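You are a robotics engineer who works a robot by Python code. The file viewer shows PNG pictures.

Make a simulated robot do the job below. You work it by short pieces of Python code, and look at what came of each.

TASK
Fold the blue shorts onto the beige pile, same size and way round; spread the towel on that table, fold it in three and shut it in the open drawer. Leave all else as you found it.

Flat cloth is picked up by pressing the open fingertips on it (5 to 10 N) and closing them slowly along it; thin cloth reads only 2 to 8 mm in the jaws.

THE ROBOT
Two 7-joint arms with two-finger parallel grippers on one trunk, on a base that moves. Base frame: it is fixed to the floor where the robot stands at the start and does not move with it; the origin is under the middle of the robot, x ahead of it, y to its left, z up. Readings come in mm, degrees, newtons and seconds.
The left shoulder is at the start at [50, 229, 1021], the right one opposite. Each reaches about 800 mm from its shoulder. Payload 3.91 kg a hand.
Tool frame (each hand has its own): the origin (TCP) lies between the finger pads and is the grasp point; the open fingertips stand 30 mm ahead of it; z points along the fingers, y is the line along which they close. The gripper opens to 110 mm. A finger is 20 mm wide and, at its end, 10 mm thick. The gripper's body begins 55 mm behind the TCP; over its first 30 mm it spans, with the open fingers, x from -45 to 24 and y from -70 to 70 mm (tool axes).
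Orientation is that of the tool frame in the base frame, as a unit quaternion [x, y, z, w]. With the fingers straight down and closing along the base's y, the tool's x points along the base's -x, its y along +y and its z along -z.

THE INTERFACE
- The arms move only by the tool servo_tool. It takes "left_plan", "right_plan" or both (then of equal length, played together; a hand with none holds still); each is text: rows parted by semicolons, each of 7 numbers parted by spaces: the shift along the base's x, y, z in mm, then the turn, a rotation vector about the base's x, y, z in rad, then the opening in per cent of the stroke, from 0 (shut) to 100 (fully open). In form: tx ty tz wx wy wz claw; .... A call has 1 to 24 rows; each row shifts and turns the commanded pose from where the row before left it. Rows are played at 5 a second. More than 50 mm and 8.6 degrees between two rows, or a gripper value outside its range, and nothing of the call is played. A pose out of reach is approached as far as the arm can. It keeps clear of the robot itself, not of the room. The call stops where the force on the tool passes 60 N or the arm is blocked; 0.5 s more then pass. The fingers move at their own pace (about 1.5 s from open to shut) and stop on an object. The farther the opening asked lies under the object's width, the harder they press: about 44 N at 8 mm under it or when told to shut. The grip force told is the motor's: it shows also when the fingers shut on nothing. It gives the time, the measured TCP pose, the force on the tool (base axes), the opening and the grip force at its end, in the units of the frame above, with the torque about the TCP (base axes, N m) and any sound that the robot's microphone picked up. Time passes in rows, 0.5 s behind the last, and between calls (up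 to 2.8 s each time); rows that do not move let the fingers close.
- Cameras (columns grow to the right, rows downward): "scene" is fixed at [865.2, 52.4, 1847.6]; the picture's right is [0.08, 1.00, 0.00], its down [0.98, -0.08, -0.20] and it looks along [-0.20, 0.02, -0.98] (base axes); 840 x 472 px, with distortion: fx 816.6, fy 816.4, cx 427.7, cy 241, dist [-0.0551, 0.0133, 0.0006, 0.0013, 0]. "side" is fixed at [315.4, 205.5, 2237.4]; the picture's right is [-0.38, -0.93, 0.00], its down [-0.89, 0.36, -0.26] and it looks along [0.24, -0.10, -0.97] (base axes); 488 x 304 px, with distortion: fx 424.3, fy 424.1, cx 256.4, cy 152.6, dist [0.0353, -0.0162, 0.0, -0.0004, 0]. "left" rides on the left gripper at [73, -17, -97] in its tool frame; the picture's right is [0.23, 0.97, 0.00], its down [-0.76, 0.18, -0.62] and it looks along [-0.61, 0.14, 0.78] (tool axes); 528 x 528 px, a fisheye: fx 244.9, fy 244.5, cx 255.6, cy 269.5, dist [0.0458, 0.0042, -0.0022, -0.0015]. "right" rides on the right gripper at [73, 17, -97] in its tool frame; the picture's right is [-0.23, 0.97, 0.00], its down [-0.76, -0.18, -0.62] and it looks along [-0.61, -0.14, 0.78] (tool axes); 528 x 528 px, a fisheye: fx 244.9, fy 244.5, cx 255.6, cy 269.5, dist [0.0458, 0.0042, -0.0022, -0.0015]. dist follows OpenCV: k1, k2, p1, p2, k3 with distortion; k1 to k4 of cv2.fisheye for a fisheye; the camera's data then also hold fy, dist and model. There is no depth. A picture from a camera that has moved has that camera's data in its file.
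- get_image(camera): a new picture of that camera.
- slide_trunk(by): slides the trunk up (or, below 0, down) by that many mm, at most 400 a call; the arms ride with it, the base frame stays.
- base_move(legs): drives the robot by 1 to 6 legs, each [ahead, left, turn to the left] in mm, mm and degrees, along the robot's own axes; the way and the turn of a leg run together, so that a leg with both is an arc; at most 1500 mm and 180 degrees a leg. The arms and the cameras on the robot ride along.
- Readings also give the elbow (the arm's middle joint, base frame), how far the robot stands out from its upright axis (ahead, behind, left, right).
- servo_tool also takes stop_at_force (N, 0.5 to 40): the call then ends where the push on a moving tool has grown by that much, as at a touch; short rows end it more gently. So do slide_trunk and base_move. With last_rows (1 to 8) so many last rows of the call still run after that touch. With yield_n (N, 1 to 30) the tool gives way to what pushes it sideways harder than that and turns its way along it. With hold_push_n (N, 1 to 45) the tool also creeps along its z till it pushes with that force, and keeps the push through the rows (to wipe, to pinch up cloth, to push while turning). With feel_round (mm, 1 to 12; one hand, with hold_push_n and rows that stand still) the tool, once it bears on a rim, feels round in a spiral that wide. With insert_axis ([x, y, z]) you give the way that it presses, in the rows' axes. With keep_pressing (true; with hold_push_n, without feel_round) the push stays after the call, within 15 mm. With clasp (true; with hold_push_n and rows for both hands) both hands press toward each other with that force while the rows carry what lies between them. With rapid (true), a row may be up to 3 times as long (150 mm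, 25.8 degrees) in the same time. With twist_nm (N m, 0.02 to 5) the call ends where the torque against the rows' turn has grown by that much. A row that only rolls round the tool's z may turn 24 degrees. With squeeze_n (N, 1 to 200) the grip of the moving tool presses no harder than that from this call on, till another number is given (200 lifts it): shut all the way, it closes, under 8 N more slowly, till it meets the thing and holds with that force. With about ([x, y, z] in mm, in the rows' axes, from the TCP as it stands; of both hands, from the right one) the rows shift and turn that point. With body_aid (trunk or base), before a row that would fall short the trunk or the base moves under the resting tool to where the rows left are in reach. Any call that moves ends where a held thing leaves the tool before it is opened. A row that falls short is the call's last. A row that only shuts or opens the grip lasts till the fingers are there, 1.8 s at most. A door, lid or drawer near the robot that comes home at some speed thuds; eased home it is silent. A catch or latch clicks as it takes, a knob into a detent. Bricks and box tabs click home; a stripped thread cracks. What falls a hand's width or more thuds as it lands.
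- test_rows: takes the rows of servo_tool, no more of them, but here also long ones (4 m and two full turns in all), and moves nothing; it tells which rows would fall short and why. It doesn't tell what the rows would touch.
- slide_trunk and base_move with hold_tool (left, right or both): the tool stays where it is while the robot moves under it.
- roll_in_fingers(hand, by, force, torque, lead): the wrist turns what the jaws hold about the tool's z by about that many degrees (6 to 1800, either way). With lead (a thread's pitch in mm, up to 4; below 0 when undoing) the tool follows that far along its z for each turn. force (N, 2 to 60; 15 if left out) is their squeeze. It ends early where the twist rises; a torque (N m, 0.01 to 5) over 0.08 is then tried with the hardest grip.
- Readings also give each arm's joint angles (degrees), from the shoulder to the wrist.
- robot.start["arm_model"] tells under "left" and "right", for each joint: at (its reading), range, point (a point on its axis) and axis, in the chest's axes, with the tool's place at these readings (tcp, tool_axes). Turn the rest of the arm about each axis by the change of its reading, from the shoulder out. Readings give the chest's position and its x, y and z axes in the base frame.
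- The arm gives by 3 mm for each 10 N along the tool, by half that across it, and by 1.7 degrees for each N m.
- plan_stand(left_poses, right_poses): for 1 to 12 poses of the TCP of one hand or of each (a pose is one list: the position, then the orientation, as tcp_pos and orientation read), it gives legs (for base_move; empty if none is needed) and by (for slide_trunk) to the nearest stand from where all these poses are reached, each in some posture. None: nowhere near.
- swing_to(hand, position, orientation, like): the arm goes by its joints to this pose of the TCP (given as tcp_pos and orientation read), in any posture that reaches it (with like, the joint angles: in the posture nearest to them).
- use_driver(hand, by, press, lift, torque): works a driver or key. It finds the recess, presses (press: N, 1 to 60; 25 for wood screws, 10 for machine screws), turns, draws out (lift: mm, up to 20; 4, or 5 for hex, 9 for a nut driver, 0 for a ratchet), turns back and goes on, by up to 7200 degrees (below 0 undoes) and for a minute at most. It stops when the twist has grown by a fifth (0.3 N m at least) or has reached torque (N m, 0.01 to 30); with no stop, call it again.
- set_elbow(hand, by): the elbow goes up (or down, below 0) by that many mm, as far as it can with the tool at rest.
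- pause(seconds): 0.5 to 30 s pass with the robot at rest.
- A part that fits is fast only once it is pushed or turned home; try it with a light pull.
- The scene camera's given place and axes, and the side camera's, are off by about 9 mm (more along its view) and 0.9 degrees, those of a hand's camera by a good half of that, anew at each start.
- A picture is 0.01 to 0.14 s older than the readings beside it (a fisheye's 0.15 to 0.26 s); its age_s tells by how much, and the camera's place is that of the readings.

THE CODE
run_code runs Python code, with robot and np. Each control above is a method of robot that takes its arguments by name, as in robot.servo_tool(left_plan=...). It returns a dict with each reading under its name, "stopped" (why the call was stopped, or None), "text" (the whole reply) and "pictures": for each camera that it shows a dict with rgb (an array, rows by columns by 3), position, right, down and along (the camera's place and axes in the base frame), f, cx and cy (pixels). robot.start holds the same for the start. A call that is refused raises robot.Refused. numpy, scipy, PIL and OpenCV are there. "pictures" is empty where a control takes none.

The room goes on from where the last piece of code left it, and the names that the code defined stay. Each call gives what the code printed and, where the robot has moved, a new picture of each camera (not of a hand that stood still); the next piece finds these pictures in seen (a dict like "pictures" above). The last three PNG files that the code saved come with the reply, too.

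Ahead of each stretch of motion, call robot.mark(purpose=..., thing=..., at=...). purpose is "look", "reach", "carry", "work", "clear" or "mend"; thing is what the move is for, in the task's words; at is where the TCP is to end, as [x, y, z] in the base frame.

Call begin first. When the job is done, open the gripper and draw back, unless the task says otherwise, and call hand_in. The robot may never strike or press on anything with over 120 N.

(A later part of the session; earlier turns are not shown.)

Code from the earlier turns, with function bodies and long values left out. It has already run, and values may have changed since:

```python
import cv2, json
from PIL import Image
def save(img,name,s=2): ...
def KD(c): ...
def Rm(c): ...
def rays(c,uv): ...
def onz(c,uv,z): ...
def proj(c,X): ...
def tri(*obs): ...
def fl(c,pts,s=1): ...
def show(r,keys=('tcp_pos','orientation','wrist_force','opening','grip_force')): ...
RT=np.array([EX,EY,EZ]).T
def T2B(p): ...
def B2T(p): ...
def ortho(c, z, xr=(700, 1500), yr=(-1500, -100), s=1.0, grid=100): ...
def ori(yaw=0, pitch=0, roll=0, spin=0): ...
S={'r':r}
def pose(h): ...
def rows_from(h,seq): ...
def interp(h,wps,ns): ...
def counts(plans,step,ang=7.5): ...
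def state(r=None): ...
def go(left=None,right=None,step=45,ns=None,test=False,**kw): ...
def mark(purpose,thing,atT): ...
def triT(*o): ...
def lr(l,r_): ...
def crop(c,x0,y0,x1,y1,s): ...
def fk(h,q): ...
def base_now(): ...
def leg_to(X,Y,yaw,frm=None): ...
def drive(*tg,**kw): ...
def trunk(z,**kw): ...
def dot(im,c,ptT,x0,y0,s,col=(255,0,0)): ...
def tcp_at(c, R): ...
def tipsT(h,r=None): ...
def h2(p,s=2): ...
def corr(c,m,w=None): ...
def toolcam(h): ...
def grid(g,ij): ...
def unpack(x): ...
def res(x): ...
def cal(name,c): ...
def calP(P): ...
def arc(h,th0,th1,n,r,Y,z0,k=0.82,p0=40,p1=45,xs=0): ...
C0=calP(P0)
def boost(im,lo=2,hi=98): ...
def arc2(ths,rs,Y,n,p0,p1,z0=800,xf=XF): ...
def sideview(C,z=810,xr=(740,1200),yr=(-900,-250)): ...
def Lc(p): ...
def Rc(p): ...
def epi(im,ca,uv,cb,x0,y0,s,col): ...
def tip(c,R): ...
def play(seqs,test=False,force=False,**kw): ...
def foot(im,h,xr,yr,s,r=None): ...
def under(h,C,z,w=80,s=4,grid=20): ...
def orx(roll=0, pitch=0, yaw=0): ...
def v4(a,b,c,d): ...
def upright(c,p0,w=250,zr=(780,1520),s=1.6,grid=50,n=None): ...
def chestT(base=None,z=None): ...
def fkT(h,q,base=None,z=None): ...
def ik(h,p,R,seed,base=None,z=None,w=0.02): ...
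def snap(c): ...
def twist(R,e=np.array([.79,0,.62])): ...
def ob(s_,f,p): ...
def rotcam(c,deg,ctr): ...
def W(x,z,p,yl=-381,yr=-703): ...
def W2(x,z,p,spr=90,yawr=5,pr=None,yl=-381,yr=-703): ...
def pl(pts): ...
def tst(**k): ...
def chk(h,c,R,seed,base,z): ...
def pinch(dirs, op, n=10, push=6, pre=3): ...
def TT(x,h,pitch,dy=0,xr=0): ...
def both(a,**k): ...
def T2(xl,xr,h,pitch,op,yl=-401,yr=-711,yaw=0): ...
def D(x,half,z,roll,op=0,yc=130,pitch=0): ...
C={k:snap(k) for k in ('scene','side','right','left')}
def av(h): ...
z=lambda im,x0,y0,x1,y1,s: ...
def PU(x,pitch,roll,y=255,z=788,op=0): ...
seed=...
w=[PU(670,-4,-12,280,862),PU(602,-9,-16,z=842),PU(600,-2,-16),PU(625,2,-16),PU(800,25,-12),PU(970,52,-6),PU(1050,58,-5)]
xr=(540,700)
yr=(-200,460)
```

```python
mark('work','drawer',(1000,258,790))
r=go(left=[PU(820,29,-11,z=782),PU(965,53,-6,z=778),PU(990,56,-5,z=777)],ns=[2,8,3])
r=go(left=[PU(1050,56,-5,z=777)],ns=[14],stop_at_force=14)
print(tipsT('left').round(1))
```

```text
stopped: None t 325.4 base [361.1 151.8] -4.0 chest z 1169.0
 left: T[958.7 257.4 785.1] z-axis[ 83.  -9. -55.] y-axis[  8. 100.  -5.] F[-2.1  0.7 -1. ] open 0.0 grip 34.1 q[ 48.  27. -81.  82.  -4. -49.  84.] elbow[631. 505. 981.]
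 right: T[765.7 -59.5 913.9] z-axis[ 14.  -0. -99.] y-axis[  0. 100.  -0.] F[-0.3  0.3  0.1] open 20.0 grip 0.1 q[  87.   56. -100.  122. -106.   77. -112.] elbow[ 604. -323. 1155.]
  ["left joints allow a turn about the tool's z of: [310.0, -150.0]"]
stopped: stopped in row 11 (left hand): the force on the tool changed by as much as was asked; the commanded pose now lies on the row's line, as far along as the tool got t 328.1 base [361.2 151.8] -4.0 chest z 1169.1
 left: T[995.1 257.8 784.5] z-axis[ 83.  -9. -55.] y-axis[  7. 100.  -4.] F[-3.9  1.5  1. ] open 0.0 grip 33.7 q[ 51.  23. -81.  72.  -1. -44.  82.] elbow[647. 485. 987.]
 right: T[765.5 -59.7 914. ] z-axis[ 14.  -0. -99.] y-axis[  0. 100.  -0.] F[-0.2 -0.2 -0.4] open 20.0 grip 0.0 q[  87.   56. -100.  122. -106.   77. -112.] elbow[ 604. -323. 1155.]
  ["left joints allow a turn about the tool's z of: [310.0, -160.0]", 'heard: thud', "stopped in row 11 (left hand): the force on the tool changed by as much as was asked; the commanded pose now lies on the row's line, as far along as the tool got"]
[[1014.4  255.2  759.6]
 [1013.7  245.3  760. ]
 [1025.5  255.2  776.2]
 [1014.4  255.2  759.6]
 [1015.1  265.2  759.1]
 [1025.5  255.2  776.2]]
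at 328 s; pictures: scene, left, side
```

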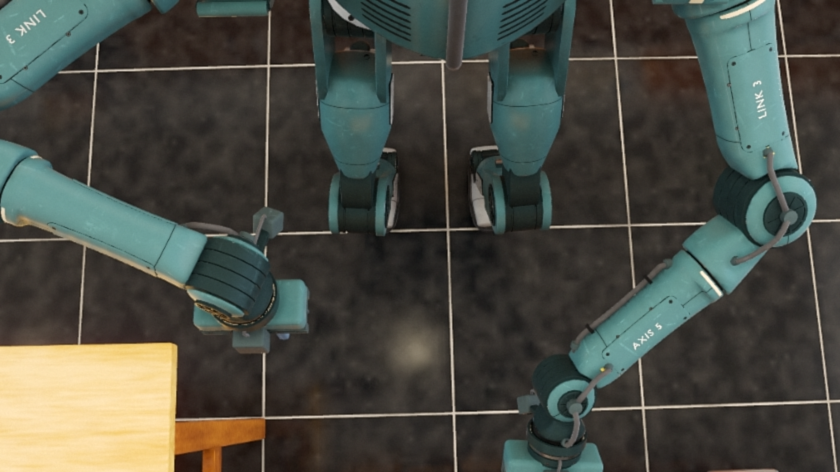

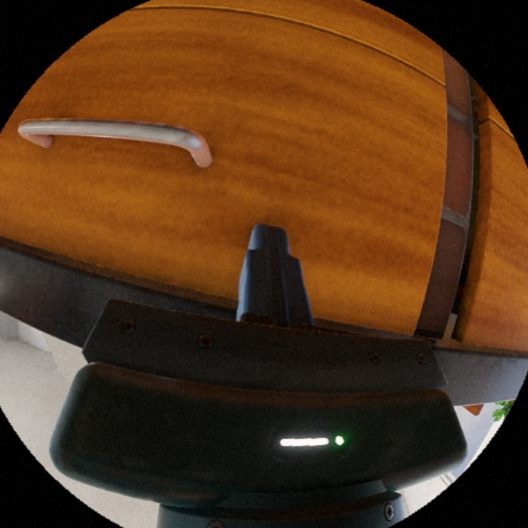

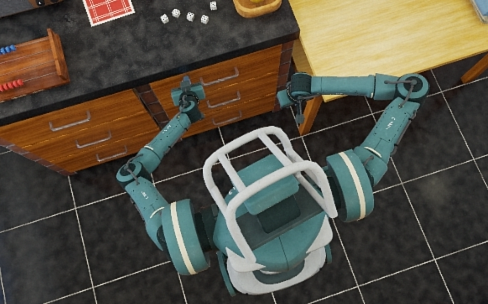

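```python
mark('clear','drawer',(790,320,900))
p,Q=pose('left');Qe=ori(0,35,0,0)
pr,Qr=pose('right')
r=go(left=[(p+[-45,0,12],Q,15),(np.array([790,320,900.]),Qe,100)],right=[(pr,Qr,35),(pr,Qr,100)],ns=[2,6])
C={k:snap(k) for k in ('scene','side','right','left')}
Image.fromarray(np.hstack([C['left']['rgb'],C['right']['rgb']])).resize((1584,792),Image.BICUBIC).save('b.png')
Image.fromarray(np.vstack([crop(C['side'],0,0,488,200,3),crop(C0['side'],0,0,488,200,3)])).save('a.png')
```

```text
stopped: None t 330.2 base [361.1 151.8] -4.0 chest z 1169.3
 left: T[790.9 321.1 899.9] z-axis[ 58.  -1. -82.] y-axis[  0. 100.  -1.] F[0.7 0.7 0.1] open 110.0 grip 0.0 q[ 53.  51. -76. 130.  29. -84.  77.] elbow[ 590.  610. 1047.]
 right: T[765.7 -59.7 913.8] z-axis[ 14.  -0. -99.] y-axis[  0. 100.  -0.] F[-0.1 -0.1  0.1] open 110.0 grip 0.1 q[  87.   56. -100.  122. -106.   77. -112.] elbow[ 604. -323. 1155.]
  ["left joints allow a turn about the tool's z of: [290.0, -160.0]", "right joints allow a turn about the tool's z of: [290.0, -60.0]"]
at 330 s; pictures: scene, right, left, side, b.png, a.png
```

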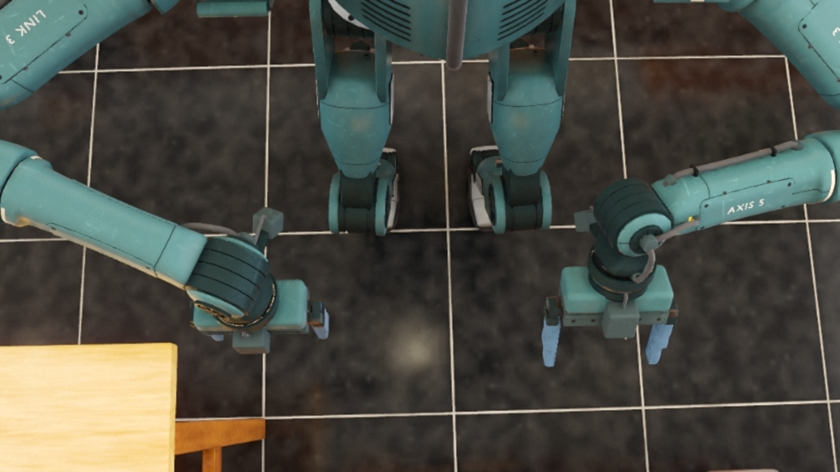

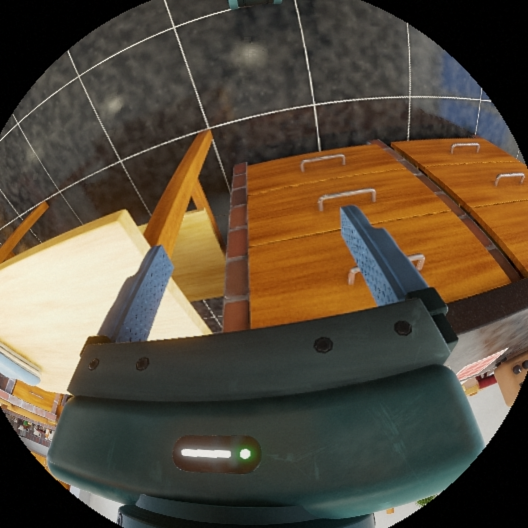

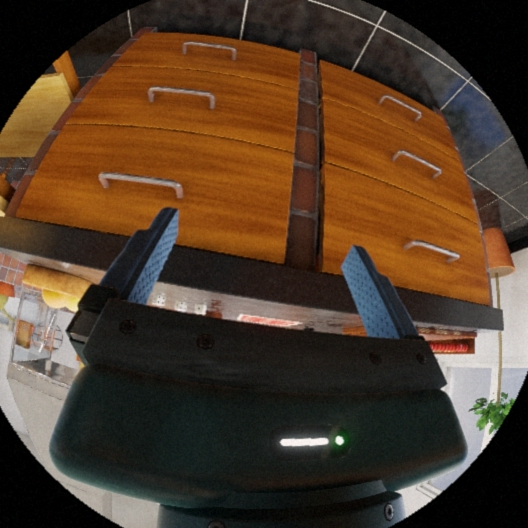

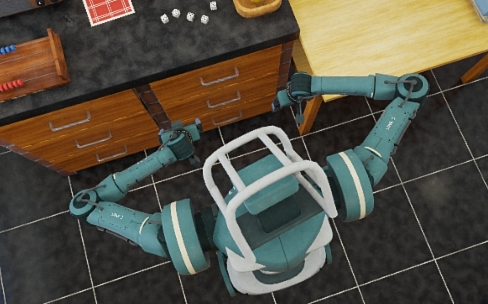

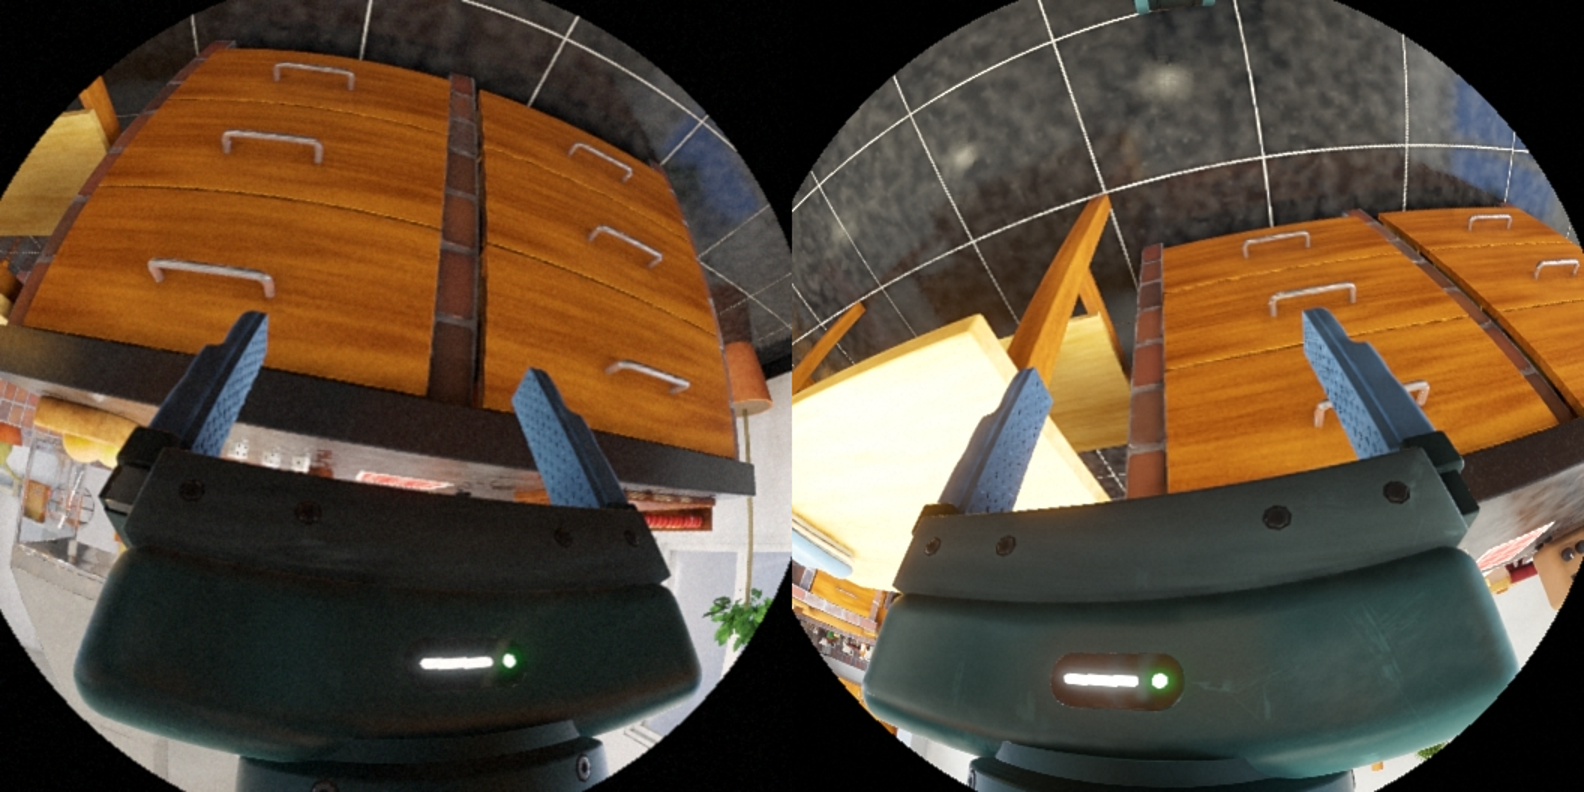

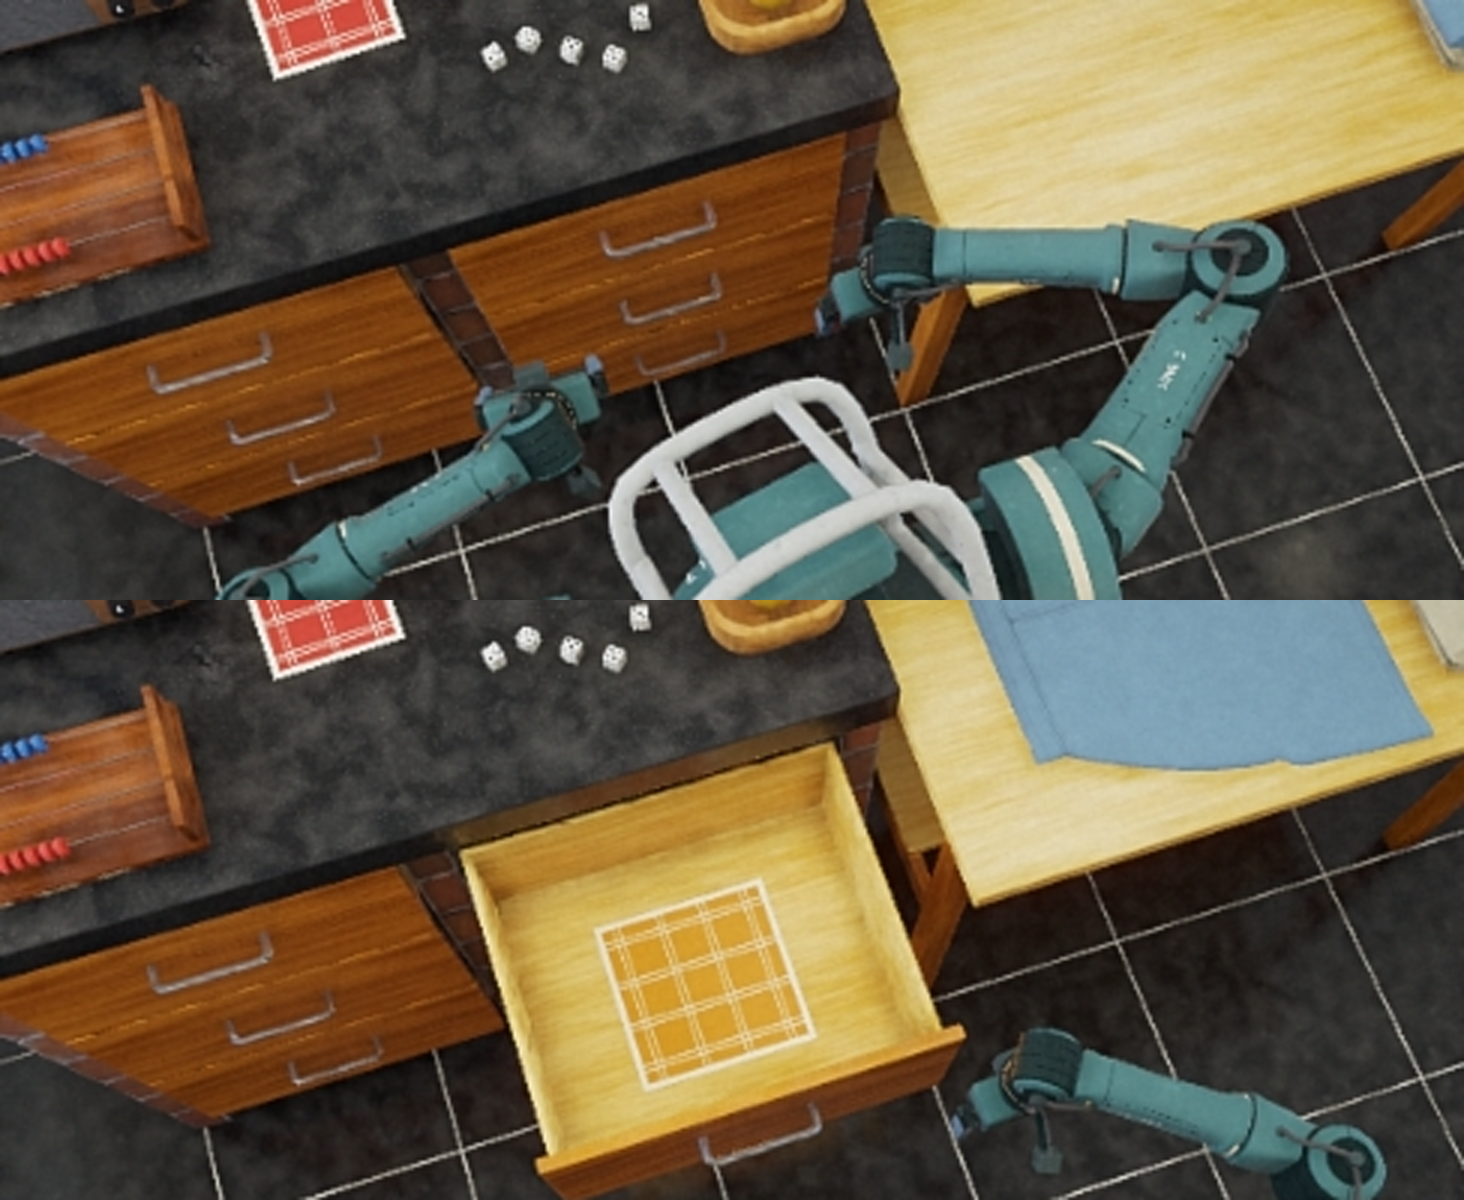

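```python
a=crop(C['side'],150,0,310,40,9);b=crop(C0['side'],150,0,310,40,9)
Image.fromarray(np.vstack([a,b])).save('a.png')
g=lambda c,x0,y0,x1,y1:cv2.cvtColor(np.ascontiguousarray(c['rgb'][y0:y1,x0:x1]),cv2.COLOR_RGB2GRAY).astype(np.float32)
for n,bx in (('bowl',(226,0,286,24)),('dice',(156,0,222,28)),('mat',(78,0,142,32)),('abacus',(0,24,76,100))):
    print(n,cv2.phaseCorrelate(g(C0['side'],*bx),g(C['side'],*bx)))
```

```text
bowl ((0.10030603756493761, 0.0033515833161175124), 0.9659573528501723)
dice ((0.016504796035910374, -0.039106532337356725), 0.9866077107411844)
mat ((0.006391844569105132, 0.015713755574912724), 1.0252257524989545)
abacus ((0.012997272013670624, -0.02331900937381448), 0.9754934283345937)
at 330 s; pictures: a.png
```

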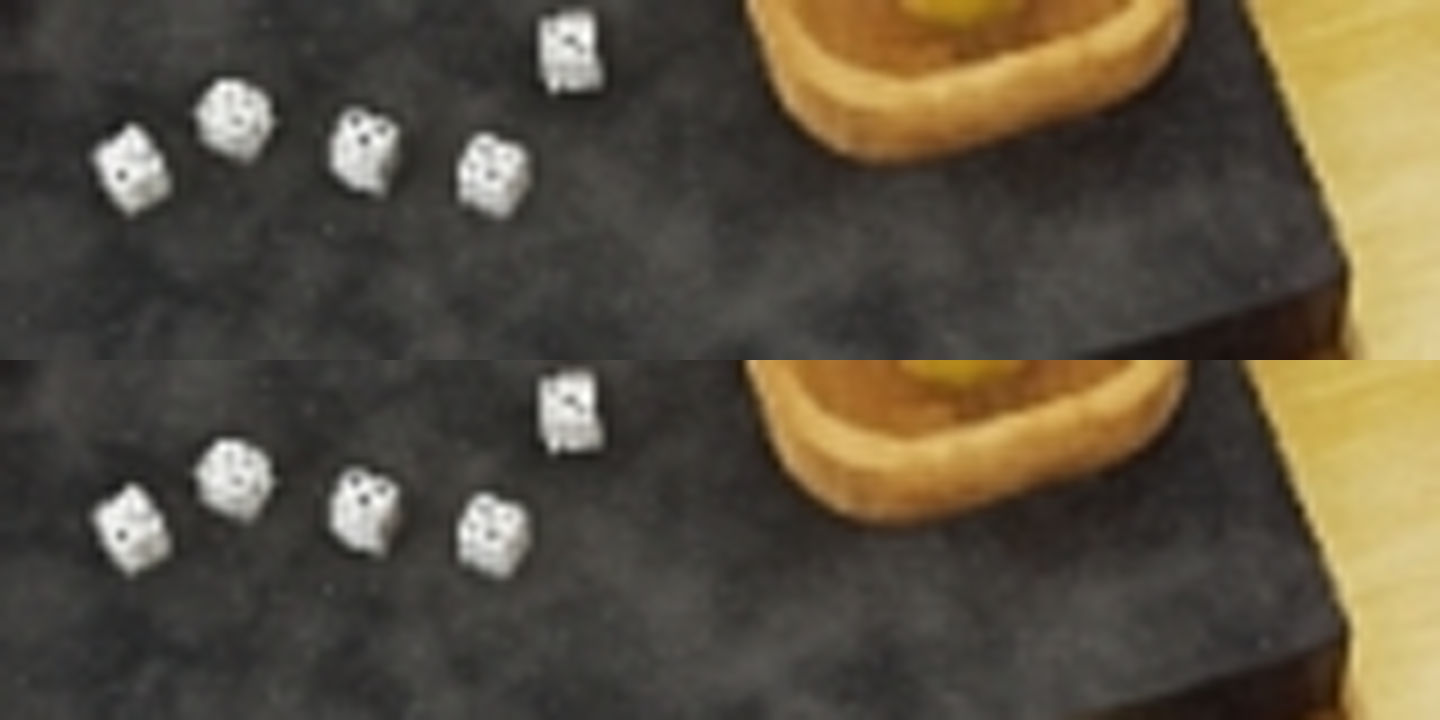

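Request:
hand_in()

```text
Handed in.
```

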